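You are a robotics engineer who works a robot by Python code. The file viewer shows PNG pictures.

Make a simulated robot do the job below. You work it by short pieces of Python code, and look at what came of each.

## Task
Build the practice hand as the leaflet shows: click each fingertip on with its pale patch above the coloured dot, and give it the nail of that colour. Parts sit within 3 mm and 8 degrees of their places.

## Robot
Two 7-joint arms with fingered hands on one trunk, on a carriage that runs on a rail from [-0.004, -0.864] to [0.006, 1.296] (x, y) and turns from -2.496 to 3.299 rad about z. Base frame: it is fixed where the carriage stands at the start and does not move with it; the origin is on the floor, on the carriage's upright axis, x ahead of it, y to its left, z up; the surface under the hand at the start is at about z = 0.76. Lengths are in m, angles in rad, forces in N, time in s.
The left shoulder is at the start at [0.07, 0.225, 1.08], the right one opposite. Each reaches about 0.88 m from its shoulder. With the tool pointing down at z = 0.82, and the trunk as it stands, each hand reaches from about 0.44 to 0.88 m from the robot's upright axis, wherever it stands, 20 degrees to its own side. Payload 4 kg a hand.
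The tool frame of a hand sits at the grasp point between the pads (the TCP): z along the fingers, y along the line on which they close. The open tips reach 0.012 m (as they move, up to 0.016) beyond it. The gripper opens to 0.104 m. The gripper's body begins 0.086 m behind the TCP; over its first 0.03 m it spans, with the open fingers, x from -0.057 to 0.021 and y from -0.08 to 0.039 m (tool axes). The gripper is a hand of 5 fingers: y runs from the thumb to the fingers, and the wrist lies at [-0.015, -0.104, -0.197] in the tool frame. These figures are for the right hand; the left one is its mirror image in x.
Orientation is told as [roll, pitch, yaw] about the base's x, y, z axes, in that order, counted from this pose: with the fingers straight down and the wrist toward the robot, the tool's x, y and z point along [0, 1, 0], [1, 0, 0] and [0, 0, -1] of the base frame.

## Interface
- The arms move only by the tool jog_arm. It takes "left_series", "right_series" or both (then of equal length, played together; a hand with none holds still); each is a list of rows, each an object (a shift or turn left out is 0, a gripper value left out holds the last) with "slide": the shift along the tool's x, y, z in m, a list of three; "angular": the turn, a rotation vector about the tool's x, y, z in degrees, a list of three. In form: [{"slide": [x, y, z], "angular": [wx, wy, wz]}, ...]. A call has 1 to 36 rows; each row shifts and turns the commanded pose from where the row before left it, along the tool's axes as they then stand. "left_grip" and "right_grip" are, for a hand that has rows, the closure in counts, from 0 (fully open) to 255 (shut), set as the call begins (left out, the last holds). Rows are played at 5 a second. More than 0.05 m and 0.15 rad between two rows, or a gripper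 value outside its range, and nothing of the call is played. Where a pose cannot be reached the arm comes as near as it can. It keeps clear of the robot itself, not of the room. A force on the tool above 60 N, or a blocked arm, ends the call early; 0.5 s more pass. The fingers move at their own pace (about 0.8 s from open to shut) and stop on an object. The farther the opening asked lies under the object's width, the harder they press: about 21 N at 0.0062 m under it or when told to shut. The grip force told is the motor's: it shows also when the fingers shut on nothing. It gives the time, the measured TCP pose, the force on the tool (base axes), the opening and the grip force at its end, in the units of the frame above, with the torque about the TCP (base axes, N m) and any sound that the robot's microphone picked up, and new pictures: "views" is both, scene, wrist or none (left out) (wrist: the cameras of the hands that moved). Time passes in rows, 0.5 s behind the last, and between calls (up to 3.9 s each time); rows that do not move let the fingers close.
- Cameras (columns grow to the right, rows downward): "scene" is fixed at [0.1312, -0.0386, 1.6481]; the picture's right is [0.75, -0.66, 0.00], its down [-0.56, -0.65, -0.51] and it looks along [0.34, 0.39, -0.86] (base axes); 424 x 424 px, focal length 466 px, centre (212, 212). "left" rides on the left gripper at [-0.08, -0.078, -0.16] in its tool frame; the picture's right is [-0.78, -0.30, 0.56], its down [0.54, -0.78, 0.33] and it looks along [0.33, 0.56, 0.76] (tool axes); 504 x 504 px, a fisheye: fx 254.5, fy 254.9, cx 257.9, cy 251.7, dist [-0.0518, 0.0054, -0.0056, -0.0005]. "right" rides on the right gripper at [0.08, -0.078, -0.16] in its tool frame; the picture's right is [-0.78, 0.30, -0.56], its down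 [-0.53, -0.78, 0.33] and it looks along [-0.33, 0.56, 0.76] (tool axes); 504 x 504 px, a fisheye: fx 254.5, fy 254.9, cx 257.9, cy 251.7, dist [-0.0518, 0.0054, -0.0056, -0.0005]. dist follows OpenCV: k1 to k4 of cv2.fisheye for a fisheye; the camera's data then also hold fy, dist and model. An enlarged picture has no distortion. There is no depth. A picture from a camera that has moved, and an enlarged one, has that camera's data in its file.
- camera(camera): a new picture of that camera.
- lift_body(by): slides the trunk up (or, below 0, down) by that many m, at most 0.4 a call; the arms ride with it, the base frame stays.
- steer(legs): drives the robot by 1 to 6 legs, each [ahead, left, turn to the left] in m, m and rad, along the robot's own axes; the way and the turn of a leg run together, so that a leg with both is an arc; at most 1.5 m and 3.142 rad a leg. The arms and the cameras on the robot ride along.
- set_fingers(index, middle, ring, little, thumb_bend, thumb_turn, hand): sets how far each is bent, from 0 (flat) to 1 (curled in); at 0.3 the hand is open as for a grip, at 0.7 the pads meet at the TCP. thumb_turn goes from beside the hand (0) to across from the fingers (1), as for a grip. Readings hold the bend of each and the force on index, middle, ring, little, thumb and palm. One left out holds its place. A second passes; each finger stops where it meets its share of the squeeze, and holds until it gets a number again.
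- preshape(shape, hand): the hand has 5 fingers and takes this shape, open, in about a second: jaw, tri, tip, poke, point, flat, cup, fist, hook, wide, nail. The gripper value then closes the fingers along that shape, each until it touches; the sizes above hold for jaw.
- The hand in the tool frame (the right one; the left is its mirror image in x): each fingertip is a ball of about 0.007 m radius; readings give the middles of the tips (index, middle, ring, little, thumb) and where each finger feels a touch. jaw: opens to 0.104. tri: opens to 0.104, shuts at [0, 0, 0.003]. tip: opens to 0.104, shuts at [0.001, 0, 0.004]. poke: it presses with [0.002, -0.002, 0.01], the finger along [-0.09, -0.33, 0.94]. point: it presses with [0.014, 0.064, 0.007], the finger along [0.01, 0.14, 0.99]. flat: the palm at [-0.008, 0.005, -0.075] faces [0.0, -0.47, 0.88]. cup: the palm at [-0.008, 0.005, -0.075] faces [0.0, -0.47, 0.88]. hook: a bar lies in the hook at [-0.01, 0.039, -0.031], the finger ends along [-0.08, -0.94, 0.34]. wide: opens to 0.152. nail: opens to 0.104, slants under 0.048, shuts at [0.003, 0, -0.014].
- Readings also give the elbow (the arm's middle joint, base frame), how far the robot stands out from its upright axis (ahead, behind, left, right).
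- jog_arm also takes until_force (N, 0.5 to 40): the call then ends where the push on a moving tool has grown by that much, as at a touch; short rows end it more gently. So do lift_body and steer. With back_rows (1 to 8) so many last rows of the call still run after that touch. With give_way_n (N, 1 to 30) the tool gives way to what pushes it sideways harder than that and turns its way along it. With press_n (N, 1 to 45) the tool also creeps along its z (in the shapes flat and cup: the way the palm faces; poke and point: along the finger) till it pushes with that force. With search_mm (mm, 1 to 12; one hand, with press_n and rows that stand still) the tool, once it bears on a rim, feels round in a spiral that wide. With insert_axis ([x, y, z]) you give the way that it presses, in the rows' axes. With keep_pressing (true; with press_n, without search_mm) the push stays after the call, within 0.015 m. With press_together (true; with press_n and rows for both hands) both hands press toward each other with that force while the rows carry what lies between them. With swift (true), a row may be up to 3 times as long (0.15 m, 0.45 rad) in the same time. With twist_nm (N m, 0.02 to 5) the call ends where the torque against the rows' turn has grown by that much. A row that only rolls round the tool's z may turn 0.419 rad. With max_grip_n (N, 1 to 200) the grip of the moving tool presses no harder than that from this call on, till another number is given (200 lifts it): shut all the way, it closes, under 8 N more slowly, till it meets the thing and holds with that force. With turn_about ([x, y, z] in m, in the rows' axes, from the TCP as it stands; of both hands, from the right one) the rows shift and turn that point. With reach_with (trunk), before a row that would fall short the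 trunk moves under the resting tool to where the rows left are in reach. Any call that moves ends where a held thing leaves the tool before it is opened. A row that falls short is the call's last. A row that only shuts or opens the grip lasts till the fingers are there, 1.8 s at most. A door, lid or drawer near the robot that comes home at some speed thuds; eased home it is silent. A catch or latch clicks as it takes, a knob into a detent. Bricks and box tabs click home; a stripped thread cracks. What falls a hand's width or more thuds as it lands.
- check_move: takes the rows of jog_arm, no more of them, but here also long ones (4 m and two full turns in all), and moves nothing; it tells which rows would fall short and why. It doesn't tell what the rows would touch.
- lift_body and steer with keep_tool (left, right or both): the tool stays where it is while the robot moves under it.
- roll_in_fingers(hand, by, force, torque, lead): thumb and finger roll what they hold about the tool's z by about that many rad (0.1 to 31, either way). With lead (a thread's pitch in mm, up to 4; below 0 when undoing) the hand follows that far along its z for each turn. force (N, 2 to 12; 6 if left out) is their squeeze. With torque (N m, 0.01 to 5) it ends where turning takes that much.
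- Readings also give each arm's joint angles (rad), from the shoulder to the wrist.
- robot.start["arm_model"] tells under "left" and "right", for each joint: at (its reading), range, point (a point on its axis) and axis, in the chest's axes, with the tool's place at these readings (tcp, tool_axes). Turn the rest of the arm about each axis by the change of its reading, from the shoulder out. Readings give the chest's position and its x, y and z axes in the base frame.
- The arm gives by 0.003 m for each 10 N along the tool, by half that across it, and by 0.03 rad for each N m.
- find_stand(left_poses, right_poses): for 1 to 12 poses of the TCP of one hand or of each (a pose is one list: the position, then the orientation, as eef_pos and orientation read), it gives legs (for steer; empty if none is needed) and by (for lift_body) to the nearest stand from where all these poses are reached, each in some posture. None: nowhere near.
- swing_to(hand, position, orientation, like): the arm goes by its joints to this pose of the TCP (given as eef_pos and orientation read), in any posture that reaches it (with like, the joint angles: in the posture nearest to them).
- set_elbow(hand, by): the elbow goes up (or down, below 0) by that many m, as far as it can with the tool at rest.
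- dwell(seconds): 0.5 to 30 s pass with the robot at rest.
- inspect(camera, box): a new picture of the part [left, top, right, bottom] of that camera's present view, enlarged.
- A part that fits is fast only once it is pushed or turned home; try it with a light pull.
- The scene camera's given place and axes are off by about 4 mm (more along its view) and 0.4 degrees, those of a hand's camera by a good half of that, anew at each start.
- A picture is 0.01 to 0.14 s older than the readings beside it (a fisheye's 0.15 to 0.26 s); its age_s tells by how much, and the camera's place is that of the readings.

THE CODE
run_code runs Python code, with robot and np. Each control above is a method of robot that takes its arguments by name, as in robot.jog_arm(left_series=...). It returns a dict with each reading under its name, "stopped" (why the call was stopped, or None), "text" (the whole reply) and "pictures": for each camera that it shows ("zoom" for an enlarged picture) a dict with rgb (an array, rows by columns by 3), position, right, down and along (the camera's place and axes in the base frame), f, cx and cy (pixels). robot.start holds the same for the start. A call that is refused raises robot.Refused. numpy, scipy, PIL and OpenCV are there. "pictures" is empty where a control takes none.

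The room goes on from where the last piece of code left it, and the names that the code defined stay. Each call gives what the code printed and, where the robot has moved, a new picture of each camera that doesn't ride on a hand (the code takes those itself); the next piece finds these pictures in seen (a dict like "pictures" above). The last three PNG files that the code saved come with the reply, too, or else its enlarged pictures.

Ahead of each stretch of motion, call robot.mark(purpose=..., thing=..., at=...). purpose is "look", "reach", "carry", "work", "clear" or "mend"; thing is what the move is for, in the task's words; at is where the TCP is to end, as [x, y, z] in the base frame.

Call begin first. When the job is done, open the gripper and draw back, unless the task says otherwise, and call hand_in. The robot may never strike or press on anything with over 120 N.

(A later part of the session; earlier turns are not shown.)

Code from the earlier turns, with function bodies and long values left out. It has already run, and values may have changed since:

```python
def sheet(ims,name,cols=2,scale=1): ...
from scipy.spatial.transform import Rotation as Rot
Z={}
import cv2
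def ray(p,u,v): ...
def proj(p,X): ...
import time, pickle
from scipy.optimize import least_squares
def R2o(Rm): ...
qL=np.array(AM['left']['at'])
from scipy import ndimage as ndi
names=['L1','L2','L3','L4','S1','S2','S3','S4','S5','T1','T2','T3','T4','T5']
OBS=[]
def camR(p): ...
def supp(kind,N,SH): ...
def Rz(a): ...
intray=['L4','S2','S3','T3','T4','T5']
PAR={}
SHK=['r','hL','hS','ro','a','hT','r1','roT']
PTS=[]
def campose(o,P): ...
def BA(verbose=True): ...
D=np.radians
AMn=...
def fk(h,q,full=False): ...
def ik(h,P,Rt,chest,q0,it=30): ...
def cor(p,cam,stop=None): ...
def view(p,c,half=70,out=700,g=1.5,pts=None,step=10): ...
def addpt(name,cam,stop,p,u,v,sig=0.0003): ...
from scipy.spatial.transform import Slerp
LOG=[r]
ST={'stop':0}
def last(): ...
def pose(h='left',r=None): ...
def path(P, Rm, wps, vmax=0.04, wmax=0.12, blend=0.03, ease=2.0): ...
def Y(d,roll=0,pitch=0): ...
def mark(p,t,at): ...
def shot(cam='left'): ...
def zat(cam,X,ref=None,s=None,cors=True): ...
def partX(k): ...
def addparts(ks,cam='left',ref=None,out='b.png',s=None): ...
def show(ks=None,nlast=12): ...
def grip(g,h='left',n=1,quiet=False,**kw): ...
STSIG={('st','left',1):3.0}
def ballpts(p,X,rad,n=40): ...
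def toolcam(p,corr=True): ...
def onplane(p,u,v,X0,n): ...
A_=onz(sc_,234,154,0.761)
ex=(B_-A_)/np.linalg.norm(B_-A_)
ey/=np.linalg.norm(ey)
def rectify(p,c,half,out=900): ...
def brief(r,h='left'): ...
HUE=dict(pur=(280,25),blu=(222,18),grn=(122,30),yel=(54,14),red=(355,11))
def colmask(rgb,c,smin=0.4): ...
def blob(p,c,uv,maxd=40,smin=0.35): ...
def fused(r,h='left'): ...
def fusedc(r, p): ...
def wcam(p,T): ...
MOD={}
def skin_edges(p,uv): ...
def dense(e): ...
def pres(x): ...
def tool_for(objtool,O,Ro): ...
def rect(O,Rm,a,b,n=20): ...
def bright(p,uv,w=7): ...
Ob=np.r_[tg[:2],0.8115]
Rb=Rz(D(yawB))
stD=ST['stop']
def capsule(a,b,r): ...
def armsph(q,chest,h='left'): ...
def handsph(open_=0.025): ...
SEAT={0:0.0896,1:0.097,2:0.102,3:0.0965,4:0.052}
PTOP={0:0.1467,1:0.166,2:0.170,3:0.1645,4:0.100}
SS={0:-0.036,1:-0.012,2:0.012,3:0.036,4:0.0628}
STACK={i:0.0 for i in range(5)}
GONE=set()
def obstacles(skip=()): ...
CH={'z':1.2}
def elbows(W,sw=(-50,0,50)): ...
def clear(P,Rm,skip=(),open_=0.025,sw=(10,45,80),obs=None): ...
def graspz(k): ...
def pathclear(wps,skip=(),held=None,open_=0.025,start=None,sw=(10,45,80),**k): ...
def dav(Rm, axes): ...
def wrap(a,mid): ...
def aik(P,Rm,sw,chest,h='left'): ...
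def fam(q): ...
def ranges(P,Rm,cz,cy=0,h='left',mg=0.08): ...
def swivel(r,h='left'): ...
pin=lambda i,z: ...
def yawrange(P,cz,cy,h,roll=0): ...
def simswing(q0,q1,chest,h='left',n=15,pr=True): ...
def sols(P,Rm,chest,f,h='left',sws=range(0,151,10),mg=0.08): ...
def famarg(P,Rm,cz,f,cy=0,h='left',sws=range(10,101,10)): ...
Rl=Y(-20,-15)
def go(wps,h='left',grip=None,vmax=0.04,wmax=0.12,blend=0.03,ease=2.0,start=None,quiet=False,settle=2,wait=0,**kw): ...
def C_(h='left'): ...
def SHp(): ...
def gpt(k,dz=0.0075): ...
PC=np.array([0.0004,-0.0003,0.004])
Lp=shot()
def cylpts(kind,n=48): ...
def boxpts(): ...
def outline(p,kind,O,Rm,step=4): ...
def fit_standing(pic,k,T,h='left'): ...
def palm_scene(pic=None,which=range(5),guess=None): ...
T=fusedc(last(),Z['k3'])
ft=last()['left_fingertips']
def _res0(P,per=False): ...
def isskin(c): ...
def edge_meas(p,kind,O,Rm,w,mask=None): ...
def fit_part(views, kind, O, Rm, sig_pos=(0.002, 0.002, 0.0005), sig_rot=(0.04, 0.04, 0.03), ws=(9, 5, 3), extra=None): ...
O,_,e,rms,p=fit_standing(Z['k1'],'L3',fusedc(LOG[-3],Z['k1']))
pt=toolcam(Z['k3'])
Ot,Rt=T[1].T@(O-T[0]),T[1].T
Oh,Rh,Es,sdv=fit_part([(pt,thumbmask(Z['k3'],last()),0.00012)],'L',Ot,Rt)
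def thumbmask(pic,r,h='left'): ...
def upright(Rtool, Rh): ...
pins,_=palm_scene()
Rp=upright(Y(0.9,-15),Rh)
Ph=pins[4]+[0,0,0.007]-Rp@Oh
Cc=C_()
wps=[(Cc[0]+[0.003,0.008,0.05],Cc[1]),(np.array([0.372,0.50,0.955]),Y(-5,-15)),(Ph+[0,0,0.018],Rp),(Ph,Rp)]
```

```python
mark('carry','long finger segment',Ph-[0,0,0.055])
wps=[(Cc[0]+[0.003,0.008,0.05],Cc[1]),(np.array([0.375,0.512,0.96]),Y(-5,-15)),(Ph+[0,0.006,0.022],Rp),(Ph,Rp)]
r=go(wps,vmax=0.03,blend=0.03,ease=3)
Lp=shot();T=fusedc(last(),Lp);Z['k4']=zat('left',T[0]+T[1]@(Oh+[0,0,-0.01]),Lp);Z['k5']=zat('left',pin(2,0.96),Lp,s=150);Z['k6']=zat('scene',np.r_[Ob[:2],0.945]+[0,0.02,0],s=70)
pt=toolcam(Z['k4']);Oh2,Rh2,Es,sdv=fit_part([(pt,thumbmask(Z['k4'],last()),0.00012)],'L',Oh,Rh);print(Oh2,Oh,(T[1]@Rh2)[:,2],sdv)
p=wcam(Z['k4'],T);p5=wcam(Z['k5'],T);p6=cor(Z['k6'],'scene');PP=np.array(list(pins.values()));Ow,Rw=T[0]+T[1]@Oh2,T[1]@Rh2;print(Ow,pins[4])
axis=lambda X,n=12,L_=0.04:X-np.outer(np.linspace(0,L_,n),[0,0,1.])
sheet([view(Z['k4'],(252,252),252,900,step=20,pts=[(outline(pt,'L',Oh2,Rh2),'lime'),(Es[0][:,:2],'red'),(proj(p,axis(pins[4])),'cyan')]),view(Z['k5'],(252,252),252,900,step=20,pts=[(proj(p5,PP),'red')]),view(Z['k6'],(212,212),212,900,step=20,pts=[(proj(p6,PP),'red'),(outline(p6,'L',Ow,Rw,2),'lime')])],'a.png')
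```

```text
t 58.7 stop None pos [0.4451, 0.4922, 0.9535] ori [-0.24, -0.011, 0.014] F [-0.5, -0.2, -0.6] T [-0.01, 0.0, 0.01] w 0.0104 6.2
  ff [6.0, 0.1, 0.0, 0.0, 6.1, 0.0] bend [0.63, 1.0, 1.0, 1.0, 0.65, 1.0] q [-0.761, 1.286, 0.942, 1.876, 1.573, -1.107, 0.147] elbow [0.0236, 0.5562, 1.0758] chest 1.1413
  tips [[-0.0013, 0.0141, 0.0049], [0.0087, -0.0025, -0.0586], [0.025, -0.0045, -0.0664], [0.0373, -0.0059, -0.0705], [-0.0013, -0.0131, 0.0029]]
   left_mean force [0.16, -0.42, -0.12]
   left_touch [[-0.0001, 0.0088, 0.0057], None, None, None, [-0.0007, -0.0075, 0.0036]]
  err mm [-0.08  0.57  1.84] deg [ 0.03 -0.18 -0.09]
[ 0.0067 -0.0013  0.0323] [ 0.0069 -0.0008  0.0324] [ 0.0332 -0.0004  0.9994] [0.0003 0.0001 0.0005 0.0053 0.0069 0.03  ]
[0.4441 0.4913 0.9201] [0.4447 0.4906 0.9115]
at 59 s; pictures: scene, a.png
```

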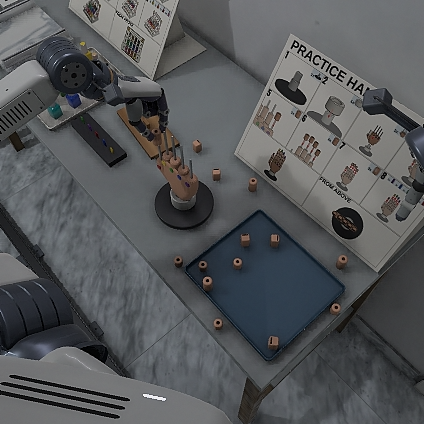

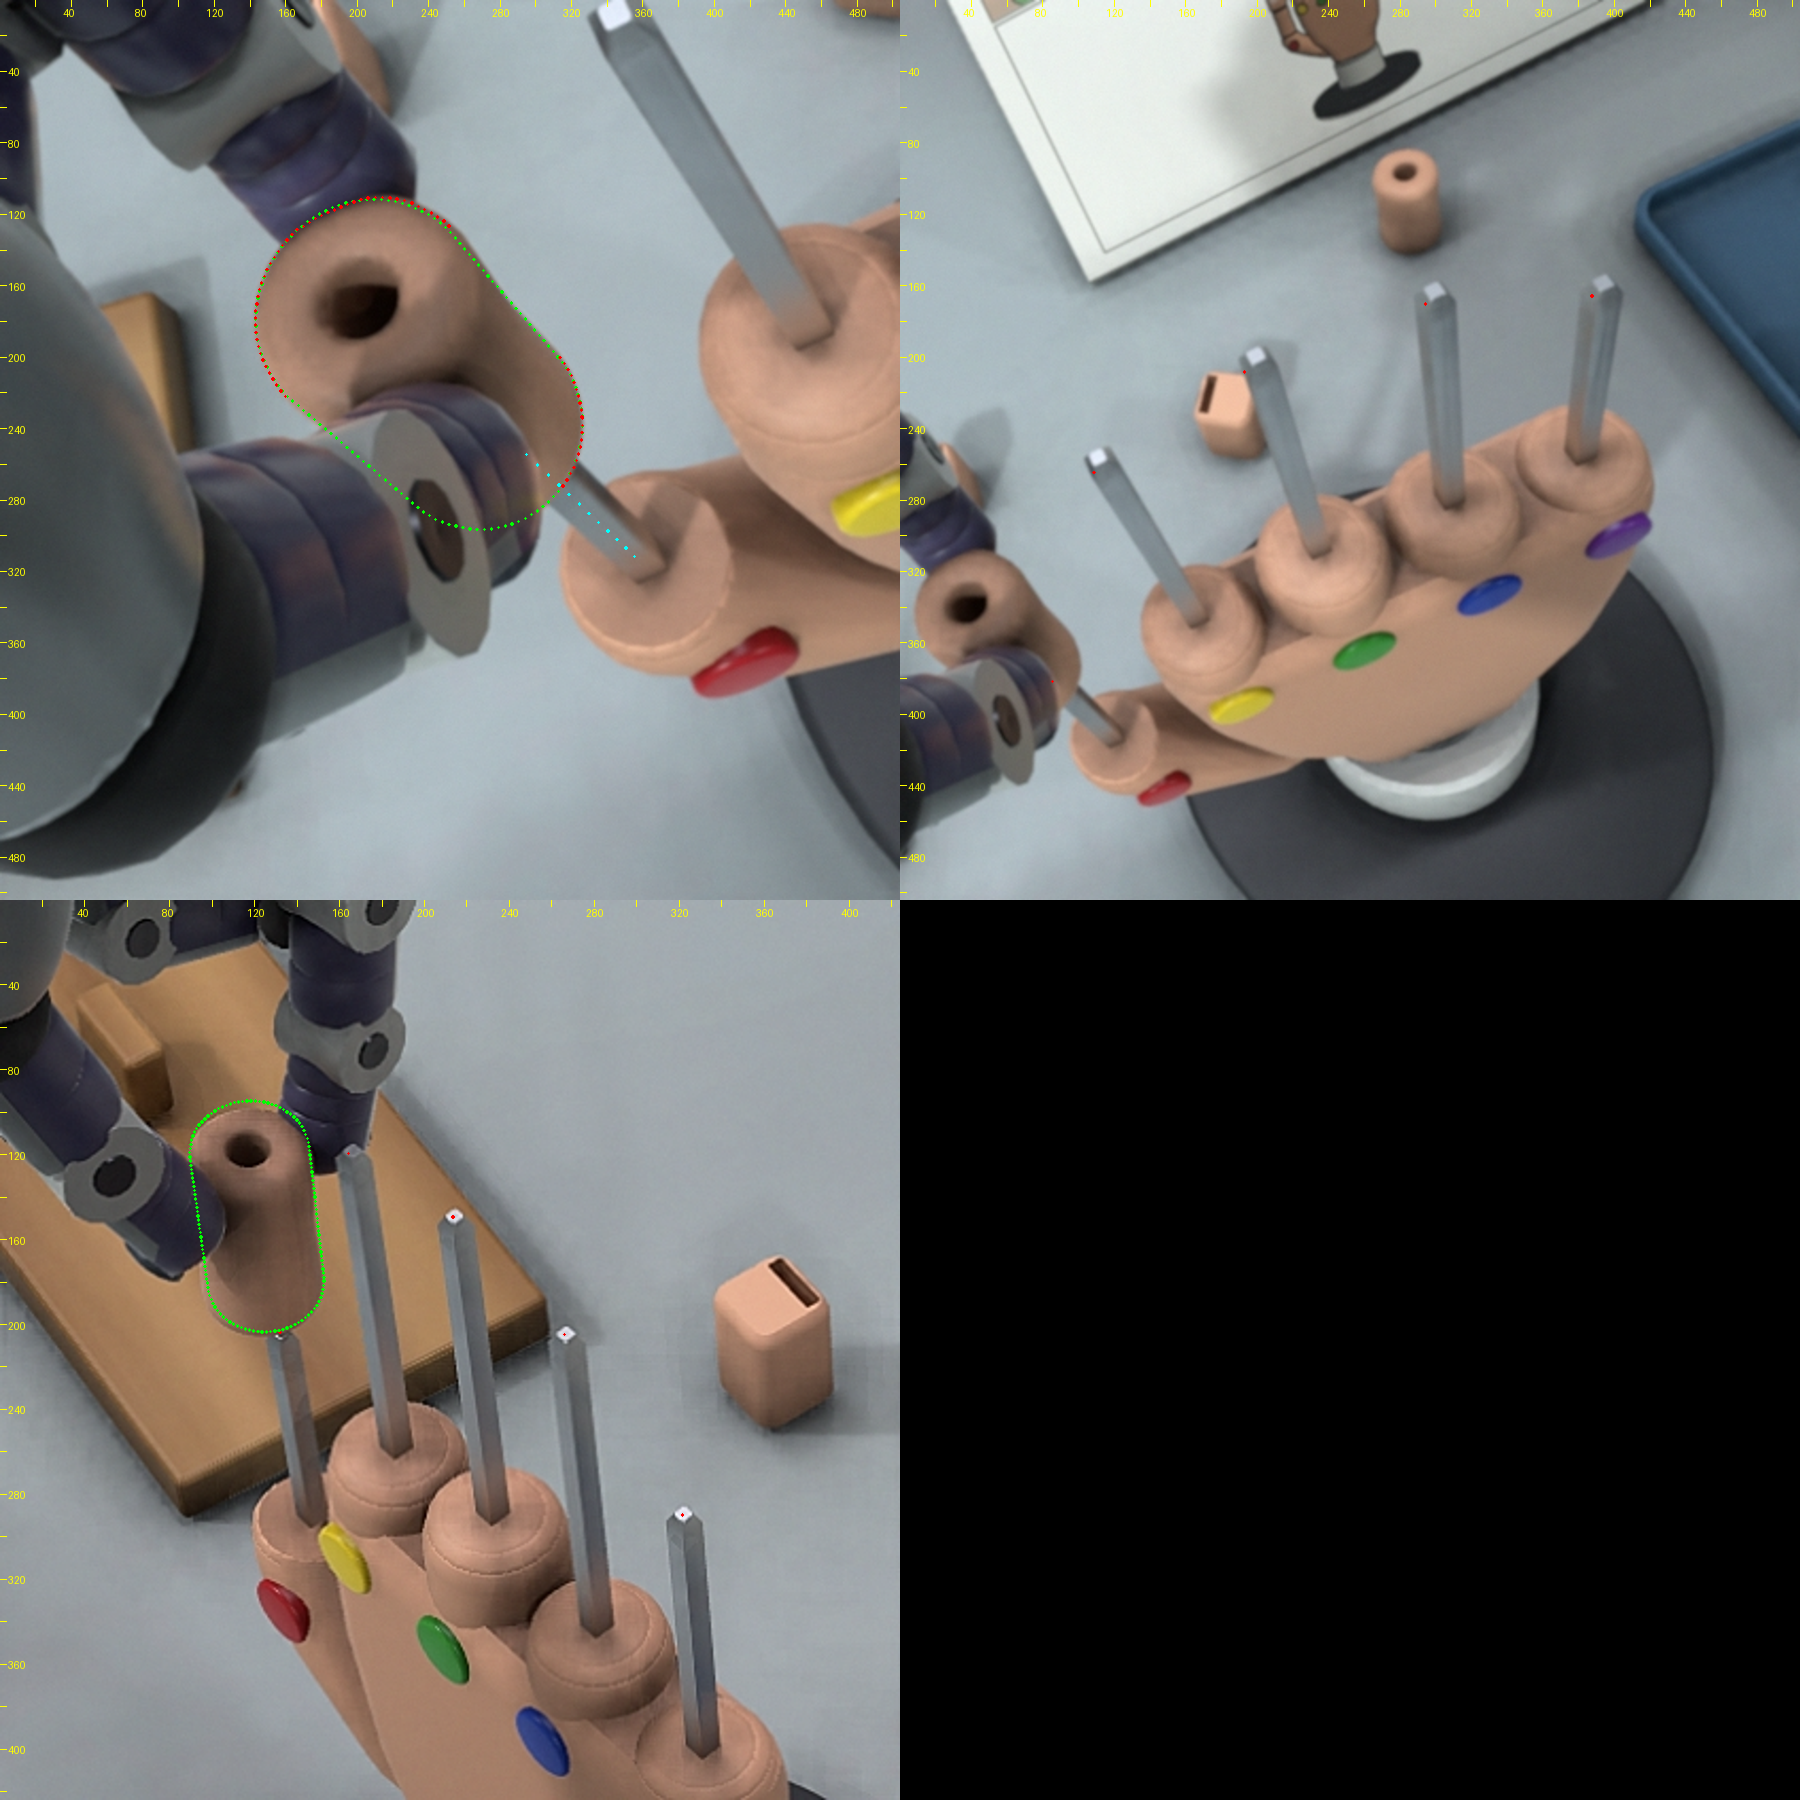

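```python
stK=ST['stop'];pp=cor(Z['pins0'],'scene')
for i in range(5):
    uv=proj(pp,pins[i]);uv=bright(pp,uv,6);addpt('pt%d'%i,'scene',0,Z['pins0'],*uv,0.00015)
for i,uv in {3:(198,457),2:(355,355),1:(535,292),0:(704,285)}.items():
    uv=np.array(uv)*504/900;uv=bright(Z['k5'],uv,7);addpt('pt%d'%i,'left',stK,Z['k5'],*uv,0.00015)
for key,cam,st in(('pins0','scene',0),('d1','left',stD),('k5','left',stK)):
    p=cor(Z[key],cam,st)
    for c in HUE:
        b=blob(p,c,proj(p,Ob+Rb@MOD[c]),maxd=25)
        if b: addpt('d1'+c,cam,st,Z[key],b[1],b[2],0.0003 if c!='red' else 0.0008)
addparts(['L1','T3','T4'],ref=Lp)
sd=BA(False);show()
p=cor(Z['k4'],'left',stK);pt=toolcam(Z['k4'])
def tool_from_cam(pc,pt):
    Rm=camR(pc)@camR(pt).T;return pc['position']-Rm@pt['position'],Rm
T2_=tool_from_cam(p,pt);print(T2_[0],T[0]);print('part',T2_[0]+T2_[1]@Oh2)
```

```text
z [0.7598 0.0043] [0.0007 0.0002]
shape [0.009  0.0364 0.022  0.0033 0.0089 0.0272 0.0042 0.0027] [0.0001 0.0007 0.0007 0.0005 0.0001 0.0005 0.0003 0.0005]
scene [ 0.0016  0.      0.0039  0.0055 -0.0084  0.0094] [0.0014 0.0013 0.0019 0.0012 0.0012 0.0011]
left [-0.0009  0.0003 -0.0028  0.0005  0.0043 -0.0006] [0.0004 0.0004 0.0007 0.0011 0.0011 0.0012]
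right [-0.0014  0.0007  0.0001  0.0021 -0.0028  0.0036] [0.0013 0.0013 0.0013 0.0027 0.003  0.0022]
tg++ [0.4498 0.4363 0.8388] [0.0007 0.0006 0.0012]
tg+- [0.4499 0.4162 0.8391] [0.0006 0.0006 0.0012]
tg-- [0.444  0.4161 0.8394] [0.0006 0.0006 0.0012]
tg-+ [0.4436 0.4362 0.839 ] [0.0007 0.0006 0.0012]
cuffc [0.6292 0.6029 0.7922] [0.0006 0.0006 0.0008]
seatP0 [0.5133 0.6231 0.8617] [0.0007 0.0008 0.0009]
d0pur [0.5017 0.6248 0.8498] [0.0007 0.0008 0.0007]
d0blu [0.5047 0.6492 0.8501] [0.0007 0.0008 0.0007]
d0grn [0.5081 0.673  0.8501] [0.0007 0.0009 0.0007]
d0yel [0.5113 0.6966 0.8503] [0.0012 0.0021 0.0014]
d0red [0.516  0.7193 0.8129] [0.0013 0.0024 0.0016]
bias [0.2024 0.1714] [0.15   0.0679]
pt3 [0.4452 0.4624 0.9784] [0.0006 0.0005 0.0007]
pt2 [0.4459 0.4385 0.9843] [0.0006 0.0005 0.0006]
pt1 [0.4464 0.4146 0.9791] [0.0006 0.0005 0.0006]
pt0 [0.4469 0.3907 0.9601] [0.0006 0.0005 0.0006]
d1pur [0.435  0.39   0.8912] [0.0006 0.0005 0.0006]
d1blu [0.434  0.4143 0.8915] [0.0006 0.0005 0.0006]
d1grn [0.4336 0.4383 0.8915] [0.0006 0.0005 0.0006]
d1yel [0.4332 0.4625 0.8915] [0.0006 0.0005 0.0006]
d1red [0.4342 0.4858 0.8542] [0.0007 0.0008 0.001 ]
[('right', 0, 'S5', 0.93), ('left', 5, 'S1', 0.74), ('left', 27, 'L1', 0.17), ('left', 27, 'T3', 0.17), ('left', 27, 'T4', 0.13), ('left', 27, 'pt3', 0.16), ('left', 27, 'pt2', 0.0), ('left', 27, 'pt1', 0.07), ('left', 27, 'pt0', 0.01), ('left', 27, 'd1pur', 0.15), ('left', 27, 'd1blu', 0.07), ('left', 27, 'd1grn', 0.12), ('left', 27, 'd1yel', 0.04), ('left', 27, 'd1red', 0.05)]
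[0.445  0.4924 0.952 ] [0.445  0.4924 0.9531]
part [0.444  0.4912 0.9191]
at 59 s; pictures: b.png
```

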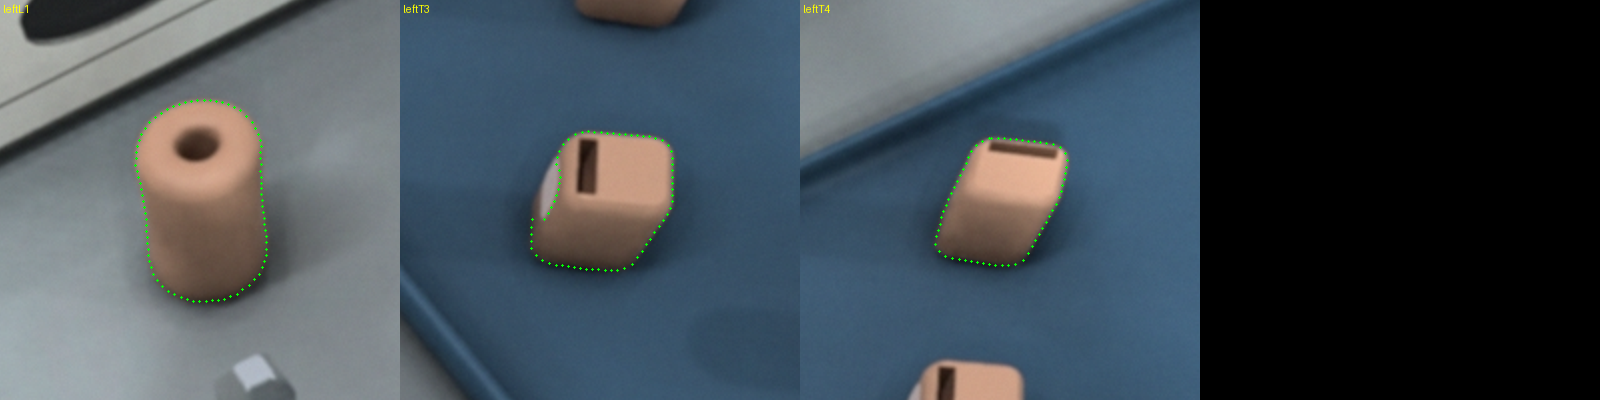

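```python
PT=np.array([PAR['pt%d'%i] for i in range(4)]);b_=np.polyfit(PT[:,1],PT[:,0],1);yawB=-np.degrees(np.arctan(b_[0]));Rb=Rz(D(yawB));Ob=np.r_[PT[:,:2].mean(0),0.8125]
pp=cor(Z['pins0'],'scene');nB=Rb[:,0]
o=[o for o in PTS if o['name']=='pt4'][0];Rm_,C__=campose(o,PAR);d=Rm_@o['d'];X4=C__+d*((Ob-C__)@nB)/(d@nB);print(yawB,Ob,X4)
for i in range(4): SS[i]=float((PT[i]-Ob)@Rb[:,1]);PTOP[i]=PT[i,2]-Ob[2]
SS[4]=float((X4-Ob)@Rb[:,1]);PTOP[4]=X4[2]-Ob[2]
# seats: the front corner of each pin's foot
for i,(u,v) in {0:(766,955),1:(636,806),2:(509,668),3:(391,588),4:(289,678)}.items():
    X=onplane(pp,u*424/1100,v*424/1100,Ob-0.0022*nB,nB);o_,d=ray(pp,u*424/1100,v*424/1100);c=Ob+Rb@np.array([-0.0022,SS[i]-0.0022,0]);t=((c-o_)[:2]@d[:2])/(d[:2]@d[:2]);print(i,(o_+t*d)[2]-Ob[2],PTOP[i]-((o_+t*d)[2]-Ob[2]))
    if i<4: SEAT[i]=float((o_+t*d)[2]-Ob[2])
SEAT[4]=PTOP[4]-0.048;print(SS,PTOP,SEAT)
pin=lambda i,z:np.r_[(Ob+Rb@np.array([0,SS[i],0.]))[:2],z]
Ow,Rw=T2_[0]+T2_[1]@Oh2,T2_[1]@Rh2
ax=pin(4,0);print('offset bottom',Ow[:2]-ax[:2],'grasp',(Ow+Rw[:,2]*0.029)[:2]-ax[:2])
```

```text
1.3440629001226685 [0.4461 0.4265 0.8125] [0.4446 0.4898 0.913 ]
0 0.09152620399708322 0.05607534019166571
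1 0.09881222561831182 0.06783087370741803
2 0.10407850526873963 0.06767650643170353
3 0.09801189039097347 0.06789044042472314
4 0.05328379680632811 0.04719663793863893
{0: -0.03588292457638362, 1: -0.011936478130866627, 2: 0.01197799882277674, 3: 0.03584140388447362, 4: 0.06333530730749955} {0: np.float64(0.14760154418874893), 1: np.float64(0.16664309932572985), 2: np.float64(0.17175501170044316), 3: np.float64(0.1659023308156966), 4: np.float64(0.10048043474496704)} {0: 0.09152620399708322, 1: 0.09881222561831182, 2: 0.10407850526873963, 3: 0.09801189039097347, 4: np.float64(0.05248043474496704)}
offset bottom [-0.0006  0.0014] grasp [0.0004 0.0014]
at 59 s; pictures: none, as the robot has not moved
```

```python
SEAT[4]=0.0533
Cc=C_();P1=Cc[0]+[0.0002,-0.0013,-0.003]
r=go([(P1,Cc[1]),(P1-[0,0,0.055],Cc[1])],vmax=0.004,blend=0,ease=0.01,settle=0,until_force=3)
Z['k7']=zat('left',pose()[0]+[0,0,-0.015]);Z['k8']=zat('scene',np.r_[Ob[:2],0.93]+[0,0.02,0],s=70)
sheet([view(Z['k7'],(252,252),252,900,step=20),view(Z['k8'],(212,212),212,900,step=20)],'a.png')
```

```text
t 62.5 stop stopped in row 15 (left hand): the force on the tool changed by as much as was asked; the commanded pose now lies on the row's line, as far along as the tool got pos [0.4458, 0.4912, 0.8969] ori [-0.24, -0.011, 0.014] F [0.1, 0.6, 1.8] T [0.05, -0.01, 0.0] w 0.0099 6.1
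  ff [6.5, 0.0, 0.0, 0.0, 6.5, 0.0] bend [0.64, 1.0, 1.0, 1.0, 0.65, 1.0] q [-0.773, 1.265, 0.796, 1.862, 1.536, -0.958, 0.113] elbow [0.017, 0.5529, 1.0688] chest 1.1413
  tips [[-0.0015, 0.0137, 0.0051], [0.0087, -0.0025, -0.0586], [0.025, -0.0045, -0.0664], [0.0373, -0.0059, -0.0705], [0.0005, -0.0148, 0.0036]]
   left_touch [[-0.0021, 0.0076, 0.0054], None, None, None, [0.0005, -0.0086, 0.0027]]
  err mm [0.42 0.87 3.24] deg [ 0.03 -0.18 -0.09]
at 63 s; pictures: scene, a.png
```

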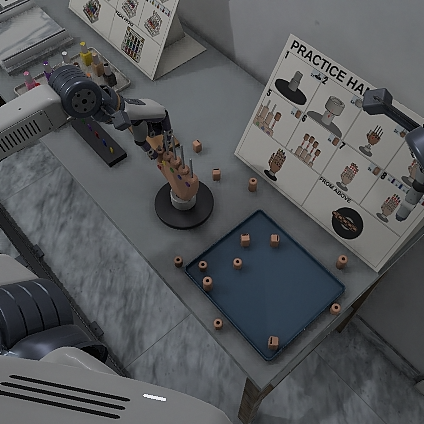

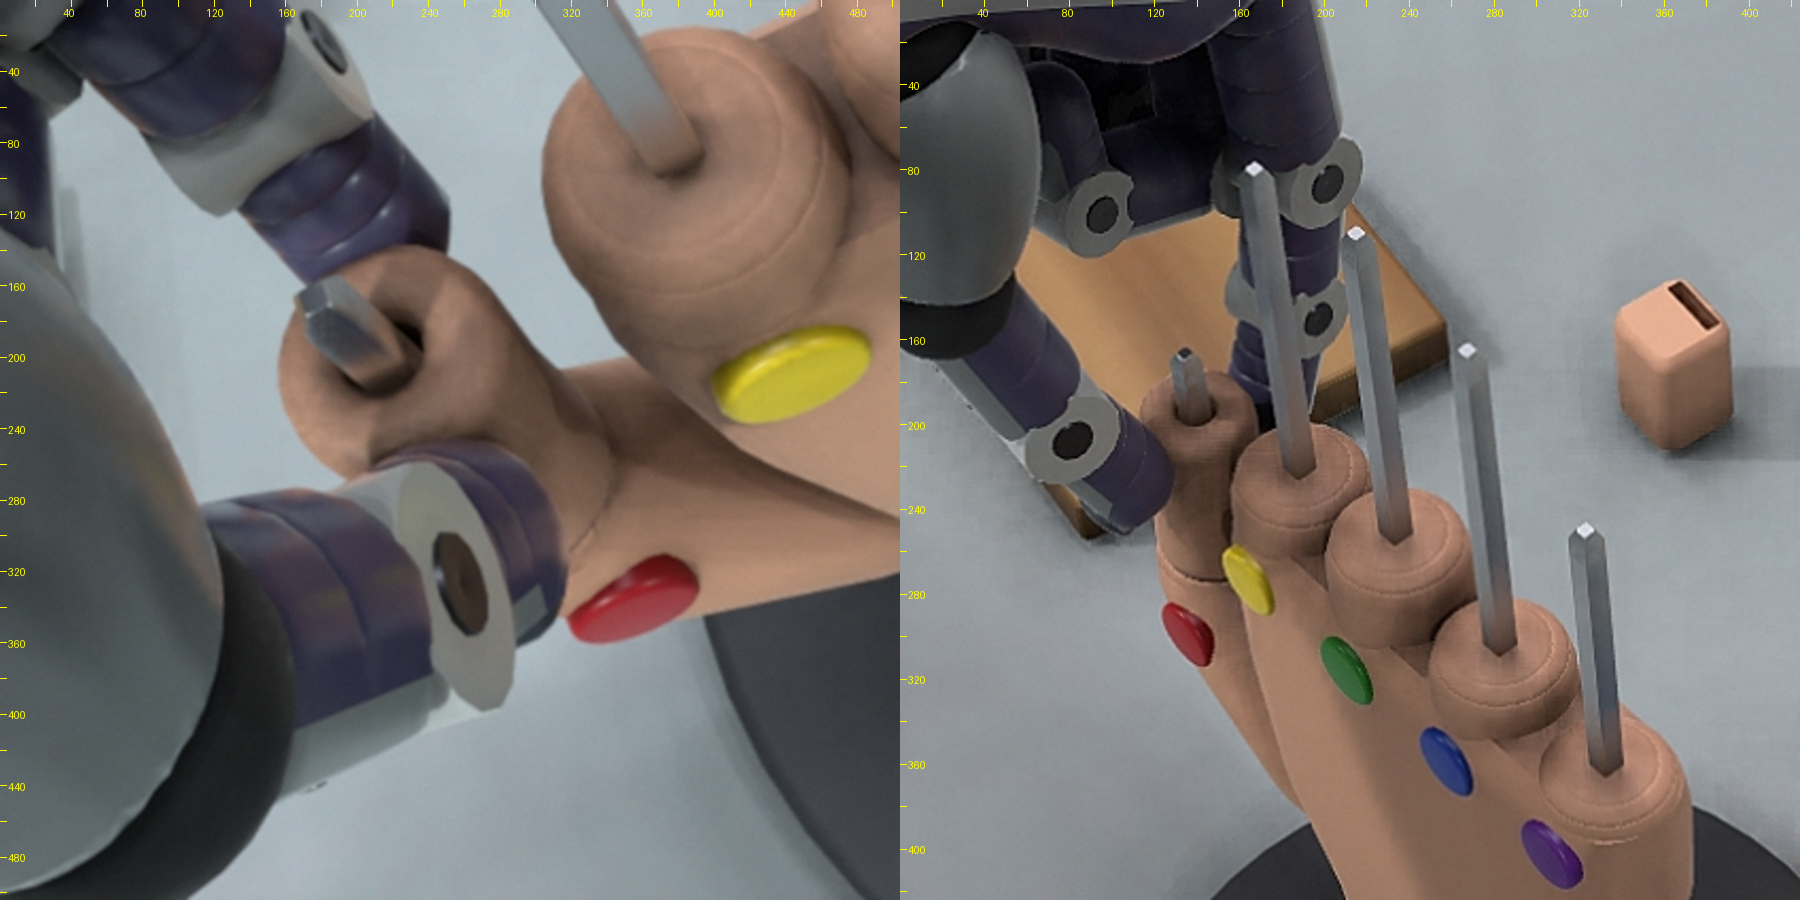

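```python
def diffik(h,q,poses,chest,W=np.ones(7),k0=0.0,qr=None,sub=4,lam=1e-4,rot=0.3):
    q=np.array(q,float);rg=AMn[h]['rg'];P0_,R0_=fk(h,q);P0_=P0_+chest;out=[]
    for P1,R1 in poses:
        rv=Rot.from_matrix(R1@R0_.T).as_rotvec()
        for s in range(1,sub+1):
            P=P0_+(P1-P0_)*s/sub-chest;Rt=Rot.from_rotvec(rv*s/sub).as_matrix()@R0_
            for it in range(2):
                p,r,pts,ax=fk(h,q,True);e=np.r_[P-p,rot*Rot.from_matrix(Rt@r.T).as_rotvec()];J=np.r_[np.cross(ax,p-pts).T,rot*ax.T];Wi=1/np.array(W,float)
                for _ in range(3):
                    Ji=Wi[:,None]*J.T@np.linalg.inv(J*Wi@J.T+lam*np.eye(6));dq=Ji@e
                    if k0 and it==0: dq+=(np.eye(7)-Ji@J)@(k0/sub*(qr-q))
                    bad=((q+dq<rg[:,0])|(q+dq>rg[:,1]))&(Wi>1e-6)
                    if not bad.any(): break
                    Wi[bad]=1e-9
                q=np.clip(q+dq,rg[:,0],rg[:,1])
        P0_,R0_=P1,R1;out.append(q.copy())
    return out
for i,r in enumerate(LOG): print(i,r['time'],r['left_eef_pos'],r['left_joint angles'])
```

```text
0 0.9 [0.4319, 0.4522, 1.0713] [0.22, 1.525, 0.44, 1.965, 1.538, -1.6, 0.375]
1 3.6 [0.629, 0.5993, 0.8574] [-1.012, 2.243, 0.429, 1.175, 1.51, -0.82, 1.29]
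2 5.0 [0.6296, 0.605, 0.7867] [-1.157, 2.323, 0.307, 1.108, 1.583, -0.627, 1.384]
3 5.5 [0.6294, 0.6051, 0.7865] [-1.155, 2.323, 0.307, 1.11, 1.581, -0.627, 1.384]
4 8.1 [0.6294, 0.6052, 0.7862] [-1.157, 2.323, 0.307, 1.11, 1.581, -0.627, 1.384]
5 10.6 [0.4543, 0.4273, 0.8852] [-0.063, 2.089, -0.248, 2.206, 1.091, -0.728, 1.361]
6 12.1 [0.4524, 0.4285, 0.8439] [-0.15, 1.983, -0.243, 2.203, 0.915, -0.757, 1.44]
7 14.7 [0.4535, 0.4277, 0.8053] [-0.295, 1.871, -0.161, 2.175, 0.78, -0.796, 1.471]
8 17.1 [0.4532, 0.426, 0.8717] [-0.113, 2.066, -0.227, 2.217, 1.016, -0.756, 1.365]
9 19.8 [0.5083, 0.5897, 0.8865] [-0.52, 2.187, -0.182, 2.004, 0.246, -0.976, 1.141]
10 21.1 [0.5082, 0.5895, 0.8864] [-0.52, 2.187, -0.182, 2.004, 0.248, -0.976, 1.141]
11 21.6 [0.5082, 0.5895, 0.8864] [-0.52, 2.187, -0.182, 2.004, 0.248, -0.976, 1.141]
12 22.5 [0.5082, 0.5896, 0.8864] [-0.52, 2.187, -0.182, 2.004, 0.248, -0.976, 1.141]
13 24.6 [0.5157, 0.6527, 0.8364] [-0.667, 2.07, -0.154, 1.787, 0.084, -0.841, 1.189]
14 25.8 [0.5153, 0.6523, 0.8369] [-0.665, 2.072, -0.155, 1.789, 0.086, -0.843, 1.187]
15 27.6 [0.5166, 0.652, 0.8861] [-0.482, 2.152, -0.276, 1.838, 0.18, -0.785, 1.147]
16 30.5 [0.4426, 0.4187, 0.9111] [-0.752, 2.361, 0.332, 2.386, 0.688, -1.639, 1.237]
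17 32.1 [0.4448, 0.4181, 0.9015] [-0.803, 2.381, 0.337, 2.372, 0.67, -1.656, 1.264]
18 35.1 [0.4413, 0.4181, 0.8768] [-0.894, 2.393, 0.335, 2.356, 0.621, -1.676, 1.323]
19 36.4 [0.441, 0.4178, 0.8765] [-0.915, 2.396, 0.337, 2.349, 0.607, -1.688, 1.337]
20 36.8 [0.4411, 0.4182, 0.8772] [-0.899, 2.393, 0.339, 2.354, 0.62, -1.681, 1.326]
21 39.6 [0.4435, 0.3461, 0.9158] [-0.913, 2.555, 0.588, 2.372, 0.895, -1.798, 1.34]
22 41.1 [0.4438, 0.3461, 0.9156] [-1.124, 2.56, 0.595, 2.313, 0.771, -1.848, 1.421]
23 42.0 [0.4436, 0.3461, 0.916] [-1.122, 2.56, 0.595, 2.314, 0.771, -1.848, 1.421]
24 53.2 [0.3173, 0.3785, 0.7916] [-0.831, 0.848, 0.648, 2.168, 1.44, -1.026, -0.286]
25 53.7 [0.3168, 0.3756, 0.7937] [-0.834, 0.848, 0.651, 2.178, 1.435, -1.028, -0.274]
26 55.3 [0.3167, 0.3756, 0.7935] [-0.834, 0.848, 0.651, 2.178, 1.435, -1.028, -0.276]
27 58.7 [0.4451, 0.4922, 0.9535] [-0.761, 1.286, 0.942, 1.876, 1.573, -1.107, 0.147]
28 62.5 [0.4458, 0.4912, 0.8969] [-0.773, 1.265, 0.796, 1.862, 1.536, -0.958, 0.113]
at 63 s; pictures: none, as the robot has not moved
```

```python
def seg(i0,via,i1): return (i0,via,i1)
gL=gpt('L3')
MV=[(0,[],1),(1,[],2),(4,[(np.array([0.6294,0.6052,0.836]),Y(55))],5),(8,[(np.array([0.48,0.50,0.90]),Rz(D(5))@Y(0,32))],9),(15,[],16),
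(23,[(np.array([0.425,0.31,0.92]),Y(-20,10)),(gL+[0,0,0.055],Rl)],24),(26,[(np.array([0.32,0.384,0.843]),Rl),(np.array([0.375,0.512,0.96]),Y(-5,-15))],27)]
def run(**k):
    out=[]
    for i0,via,i1 in MV:
        ch=np.array([0,0,LOG[i0]['chest position'][2]]);ps=path(*pose('left',LOG[i0]),via+[pose('left',LOG[i1])]);q=diffik('left',LOG[i0]['left_joint angles'],ps,ch,**k)[-1]
        out.append(np.linalg.norm(fk('left',q,True)[2][3]+ch-LOG[i1]['left_elbow']))
    return np.round(out,3)
print(run())
for W in([4,4,2,2,1,1,1],[1,1,1,1,4,4,4],[10,10,5,5,1,1,1],[1,1,1,1,1,4,1]): print(W,run(W=W))
for k0 in(0.05,0.2):
    for nm,qr in(('start',qL),('mid',AMn['left']['rg'].mean(1))): print(k0,nm,run(k0=k0,qr=qr))
```

```text
[0.007 0.002 0.011 0.001 0.043 0.006 0.003]
[4, 4, 2, 2, 1, 1, 1] [0.009 0.003 0.022 0.033 0.01  0.025 0.008]
[1, 1, 1, 1, 4, 4, 4] [0.039 0.002 0.064 0.022 0.054 0.017 0.006]
[10, 10, 5, 5, 1, 1, 1] [0.015 0.002 0.072 0.047 0.006 0.032 0.009]
[1, 1, 1, 1, 1, 4, 1] [0.028 0.002 0.025 0.033 0.07  0.069 0.011]
0.05 start [0.012 0.002 0.088 0.107 0.025 0.039 0.044]
0.05 mid [0.004 0.014 0.065 0.095 0.026 0.061 0.062]
0.2 start [0.019 0.034 0.227 0.16  0.053 0.079 0.104]
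0.2 mid [0.007 0.004 0.117 0.15  0.039 0.328 0.144]
at 63 s; pictures: none, as the robot has not moved
```

```python
from scipy.spatial.distance import cdist
CH['y']=0.0;CH['z']=last()['chest position'][2];STACK[4]=0.0364
def chestv(): return np.array([0,CH['y'],CH['z']])
MIR={'left':np.array([1,1,1]),'right':np.array([-1,1,1])}
def obstacles(skip=(),h='left'):
    S=[];nm=[]
    def add(L_,n): S.extend(L_);nm.extend([n]*len(L_))
    for i in range(5):
        b=Ob+Rb@np.array([0,SS[i],0.])
        add(capsule(b+[0,0,0.02],b+[0,0,SEAT[i]-0.011],0.0135),'palm')
        if 'pin%d'%i not in skip:
            add(capsule(b+[0,0,SEAT[i]+STACK[i]*.9],b+[0,0,PTOP[i]-0.003],0.003)[::2]+[(b+[0,0,PTOP[i]-0.003],0.003)],'pin'+str(i))
            if STACK[i]>0: add(capsule(b+[0,0,SEAT[i]+.005],b+[0,0,SEAT[i]+STACK[i]-0.008],0.0095),'fing'+str(i))
    add([(Ob-[0,0,0.016],0.031)],'cuff')
    for a in np.linspace(0,2*np.pi,24,endpoint=False): add([(np.r_[Ob[:2]+0.056*np.array([np.cos(a),np.sin(a)]),0.769],0.009)],'base')
    SH=SHp()
    for k in names:
        if k in GONE or k in skip: continue
        X=partX(k);hh=SH['h'+k[0]]/2-0.008;add(capsule(X-[0,0,hh],X+[0,0,hh],0.0105 if k[0]=='T' else 0.0095),k)
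    for y in np.arange(0.82,1.0,0.04):
        for x in np.arange(0.34,0.62,0.04): add([(np.array([x,y,0.835]),0.03)],'polish')
    for n,X in NAILS.items():
        if n not in GONE and n not in skip: add([(X-[0,0,0.006],0.007)],n)
    o='right' if h=='left' else 'left';q=QO.get(o,last()[o+'_joint angles']);Pr,Rr=fk(o,q);Pr=Pr+chestv();c,r_=handsph(0.059);add([(Pr+Rr@(x*MIR[o]),y) for x,y in zip(c,r_)][::2],'otherhand')
    a,ar=armsph(q,chestv(),o);add(list(zip(a,ar)),'otherarm')
    return np.array([s[0] for s in S]),np.array([s[1] for s in S]),nm
NAILS={};QO={}
def sdist(c,r_,obs):
    oc,orr,nm=obs;d=cdist(c,oc)-r_[:,None]-orr[None];k=d.argmin();i,j=divmod(k,d.shape[1]);best=(d[i,j],nm[j],i)
    rel=c-A_;a=np.clip(rel@ex,0,0.423);b=np.clip(rel@ey,0,0.304);dl=np.linalg.norm(rel-a[:,None]*ex-b[:,None]*ey,axis=1)-r_
    if dl.min()<best[0]: best=(dl.min(),'leaflet',dl.argmin())
    return best
def densify(start,ps,n=3):
    P=np.array([start[0]]+[p[0] for p in ps]);Rs=Rot.from_matrix([start[1]]+[p[1] for p in ps]);t=np.arange(len(P));tt=np.arange(0,len(P)-1+1e-9,1/n)
    X=np.stack([np.interp(tt,t,P[:,j]) for j in range(3)],1);return X,Slerp(t,Rs)(np.clip(tt,0,t[-1])).as_matrix()
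def lagged(X,n=3,tau=0.14):
    a=1-np.exp(-0.2/n/tau);o=[X[0]]
    for x in X[1:]: o.append(o[-1]+a*(x-o[-1]))
    return np.array(o)
def evalroute(start,wps,q0,obs,h='left',open_=0.025,held=None,arm=True,**k):
    ps=path(*start,wps,**k);X,Rs=densify(start,ps,2);Xl=lagged(X,2);c0,r0=handsph(open_);c0=c0*MIR[h]
    if held is not None: c0=np.r_[c0,held];r0=np.r_[r0,[0.0095]*len(held)]
    out=dict(n=len(ps),len=float(np.linalg.norm(np.diff(X,axis=0),axis=1).sum()));cl=[];slack=[]
    for i in range(len(X)):
        cl.append(min(sdist(X[i]+c0@Rs[i].T,r0,obs),sdist(Xl[i]+c0@Rs[max(i-1,0)].T,r0,obs)))
    d=np.array([c[0] for c in cl]);far=np.minimum(np.linalg.norm(X-X[0],axis=1)*0.25+d[0],np.linalg.norm(X-X[-1],axis=1)*0.25+d[-1])
    need=np.minimum(0.022,far-0.003);i=int((d-need).argmin());out['slack']=float((d-need)[i]);out['hand']=(round(cl[i][0]*1e3,1),cl[i][1],int(cl[i][2]),i/2)
    if arm:
        qs=diffik(h,q0,ps,chestv(),sub=2);rg=AMn[h]['rg'];out['q']=qs[-1];out['qm']=float(min(np.min(np.minimum(q-rg[:,0],rg[:,1]-q)) for q in qs))
        out['err']=float(max(np.linalg.norm(fk(h,q)[0]+chestv()-p[0]) for q,p in zip(qs,ps)));al=[]
        for q in qs:
            pts=fk(h,q,True)[2]+chestv();c=np.r_[np.linspace(pts[3],pts[5],12),np.linspace(pts[1],pts[3],6)];r_=np.r_[np.linspace(0.062,0.048,12),[0.062]*6];b=sdist(c,r_,obs)
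            on=(c[:,0]+r_>0.29)&(c[:,1]>-0.03);tz=(c[:,2]-r_-0.76)[on].min() if on.any() else 1
            al.append(min(b[:2],(tz,'table')))
        a=min(al);out['arm']=(round(a[0]*1e3,1),a[1]);out['elbow']=np.round(fk(h,qs[-1],True)[2][3]+chestv(),2)
    return out
def route(start,end,q0,obs,h='left',up0=0.035,up1=0.035,d0=None,d1=None,open_=0.025,held=None,trials=60,seed=0,turn=None,**k):
    d0=np.array([0,0,1.]) if d0 is None else d0;d1=np.array([0,0,1.]) if d1 is None else d1
    rv=Rot.from_matrix(end[1]@start[1].T).as_rotvec()
    if turn is not None and rv[2]*turn<0: rv=rv*(1-2*np.pi/np.linalg.norm(rv))
    Rt=lambda f:Rot.from_rotvec(rv*f).as_matrix()@start[1]
    def mk(x):
        a=start[0]+d0*(up0+abs(x[0]));b=end[0]+d1*(up1+abs(x[1]));f=float(np.clip(0.5+x[5]*5,0.1,0.9))
        return [(a,Rt(0.03)),((a+b)/2+x[2:5],Rt(f)),(b,Rt(0.97)),end]
    def cost(x):
        o=evalroute(start,mk(x),q0,obs,h,open_,held,False,**k);return o['len']+0.003*o['n']+40*max(0,-o['slack']),o
    rng=np.random.default_rng(seed);x=np.zeros(6);c,o=cost(x)
    if o['slack']<0:
        for t in range(trials):
            sg=0.04 if t<trials*.4 else 0.012;y=x+rng.normal(size=6)*sg*(rng.random(6)<0.6);c2,o2=cost(y)
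            if c2<c: x,c,o=y,c2,o2
    w=mk(x);return w,evalroute(start,w,q0,obs,h,open_,held,True,**k)
def pr(o): return 'n %d len %.2f slack %.1f hand %s arm %s qm %.2f err %.3f elbow %s q %s'%(o['n'],o['len'],o['slack']*1e3,o['hand'],o['arm'],o['qm'],o['err'],o['elbow'],np.round(o['q'],2))
def heldpts(kind,Rm,dz=0.0075):
    h_=SHp()['h'+kind];return np.array([PC+Rm.T@np.array([0,0,z]) for z in np.linspace(dz-h_+0.009,dz-0.009,3)])
def dry(seq,cur,q,h='left'):
    G0=set(GONE);S0_=dict(STACK)
    for k,Rk,i,Rp in seq:
        e=(gpt(k)-Rk@PC,Rk);w,o=route(cur,e,q,obstacles((k,),h),h,trials=40);print(k,pr(o));q=o['q'];GONE.add(k);hh=SHp()['h'+k[0]]
        hv=(pin(i,Ob[2]+PTOP[i]+0.007+hh-0.0075)-Rp@PC,Rp);w,o=route(e,hv,q,obstacles((),h),h,up1=0.015,open_=0.014,held=heldpts(k[0],Rk),trials=40);print('  ->',i,pr(o))
        cur=(pin(i,Ob[2]+SEAT[i]+STACK[i]+hh-0.0075)-Rp@PC,Rp);q=diffik(h,o['q'],path(*hv,[cur],vmax=0.02),chestv())[-1];STACK[i]+=hh
    GONE.clear();GONE.update(G0);STACK.update(S0_);return cur,q
t=time.time();CH['z']=1.2;q0=ik('left',*pose(),chestv(),last()['left_joint angles'])[0]
seq=[('L4',Y(-20),3,Y(1)),('L1',Y(55),2,Y(1)),('L2',Y(0),1,Y(1)),('S1',Y(0),0,Y(1)),('S2',Y(-10),0,Y(1)),('S3',Y(-20),1,Y(1)),('S4',Y(-40),2,Y(1)),('S5',Y(0),3,Y(1))]
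cur,q=dry(seq,pose(),q0);print(time.time()-t);CH['z']=last()['chest position'][2]
```

```text
L4 n 17 len 0.55 slack 0.8 hand (np.float64(22.8), 'pin1', 60, 8.5) arm (np.float64(131.0), 'pin3') qm 0.01 err 0.007 elbow [0.   0.48 0.98] q [-0.39  0.85 -0.17  2.36  0.46 -1.04  0.36]
  -> 3 n 13 len 0.39 slack 0.7 hand (np.float64(22.4), 'S2', 98, 1.0) arm (np.float64(163.1), 'pin0') qm 0.03 err 0.026 elbow [0.05 0.55 1.09] q [-0.29  1.21  0.6   2.08  1.19 -1.37  0.31]
L1 n 14 len 0.41 slack -3.5 hand (np.float64(14.8), 'pin3', 45, 2.5) arm (np.float64(68.5), 'pin0') qm 0.01 err 0.053 elbow [0.34 0.41 1.3 ] q [-1.14  2.54  0.32  1.74  1.04 -0.8   2.37]
  -> 2 n 11 len 0.31 slack 2.9 hand (np.float64(10.6), 'pin2', 98, 9.0) arm (np.float64(73.4), 'pin0') qm 0.01 err 0.045 elbow [0.14 0.42 1.47] q [-0.19  2.56 -0.51  2.13  1.05  0.04  1.35]
L2 n 16 len 0.52 slack -2.9 hand (np.float64(12.8), 'pin2', 45, 2.5) arm (np.float64(128.9), 'otherhand') qm 0.00 err 0.118 elbow [0.34 0.4  1.31] q [-1.14  2.56  0.56  1.96  0.65 -0.6   1.96]
  -> 1 n 14 len 0.44 slack 3.0 hand (np.float64(6.5), 'pin1', 98, 14.0) arm (np.float64(136.1), 'otherhand') qm 0.00 err 0.112 elbow [0.11 0.47 1.43] q [-0.08  2.35 -0.4   2.19  1.34 -0.25  0.97]
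S1 n 12 len 0.36 slack 1.5 hand (np.float64(18.1), 'pin0', 60, 5.0) arm (np.float64(148.2), 'pin2') qm 0.01 err 0.015 elbow [0.08 0.56 1.14] q [-0.13  1.43 -0.74  2.31  0.06 -0.84  1.42]
  -> 0 n 11 len 0.30 slack 2.3 hand (np.float64(24.2), 'S2', 59, 0.5) arm (np.float64(163.5), 'pin0') qm 0.00 err 0.026 elbow [0.11 0.51 1.38] q [-0.14  2.16 -0.3   2.23  1.04 -0.44  1.2 ]
S2 n 10 len 0.27 slack 1.1 hand (np.float64(-7.6), 'pin1', 82, 1.0) arm (np.float64(132.3), 'pin2') qm 0.01 err 0.016 elbow [0.28 0.48 1.27] q [-1.15  2.28  0.06  2.29 -0.24 -0.78  2.31]
  -> 0 n 10 len 0.29 slack 3.0 hand (np.float64(6.5), 'pin0', 98, 10.0) arm (np.float64(137.0), 'pin0') qm 0.00 err 0.008 elbow [0.18 0.42 1.46] q [-0.33  2.54 -0.39  2.23 -0.05 -0.18  2.51]
S3 n 11 len 0.31 slack 3.0 hand (np.float64(3.8), 'pin2', 94, 0.0) arm (np.float64(99.1), 'pin0') qm 0.00 err 0.031 elbow [0.33 0.41 1.31] q [-1.1   2.54  0.11  2.18 -0.23 -0.6   2.43]
  -> 1 n 11 len 0.34 slack 3.0 hand (np.float64(6.5), 'pin1', 98, 11.0) arm (np.float64(99.9), 'fing0') qm 0.00 err 0.011 elbow [0.15 0.43 1.46] q [-0.24  2.52 -0.45  2.19  0.04 -0.08  2.38]
S4 n 13 len 0.40 slack 1.9 hand (np.float64(7.6), 'fing1', 45, 1.0) arm (np.float64(159.7), 'pin1') qm 0.04 err 0.059 elbow [0.3  0.45 1.3 ] q [-1.1   2.4   0.11  2.43 -0.34 -0.61  2.06]
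  -> 2 n 14 len 0.44 slack 3.0 hand (np.float64(6.5), 'pin2', 98, 14.0) arm (np.float64(172.8), 'pin0') qm 0.00 err 0.051 elbow [0.14 0.44 1.46] q [-0.2   2.49 -0.5   2.14  0.17 -0.02  2.19]
S5 n 16 len 0.51 slack 1.3 hand (np.float64(21.9), 'pin0', 45, 4.0) arm (np.float64(155.1), 'otherhand') qm 0.01 err 0.140 elbow [0.34 0.4  1.31] q [-1.14  2.56  0.59  2.15  0.58 -0.71  2.08]
  -> 3 n 17 len 0.55 slack 1.3 hand (np.float64(22.7), 'pin1', 98, 13.0) arm (np.float64(136.4), 'otherhand') qm 0.00 err 0.133 elbow [0.08 0.51 1.39] q [ 0.01  2.2  -0.5   2.08  1.56 -0.3   0.59]
17.142948150634766
at 63 s; pictures: none, as the robot has not moved
```

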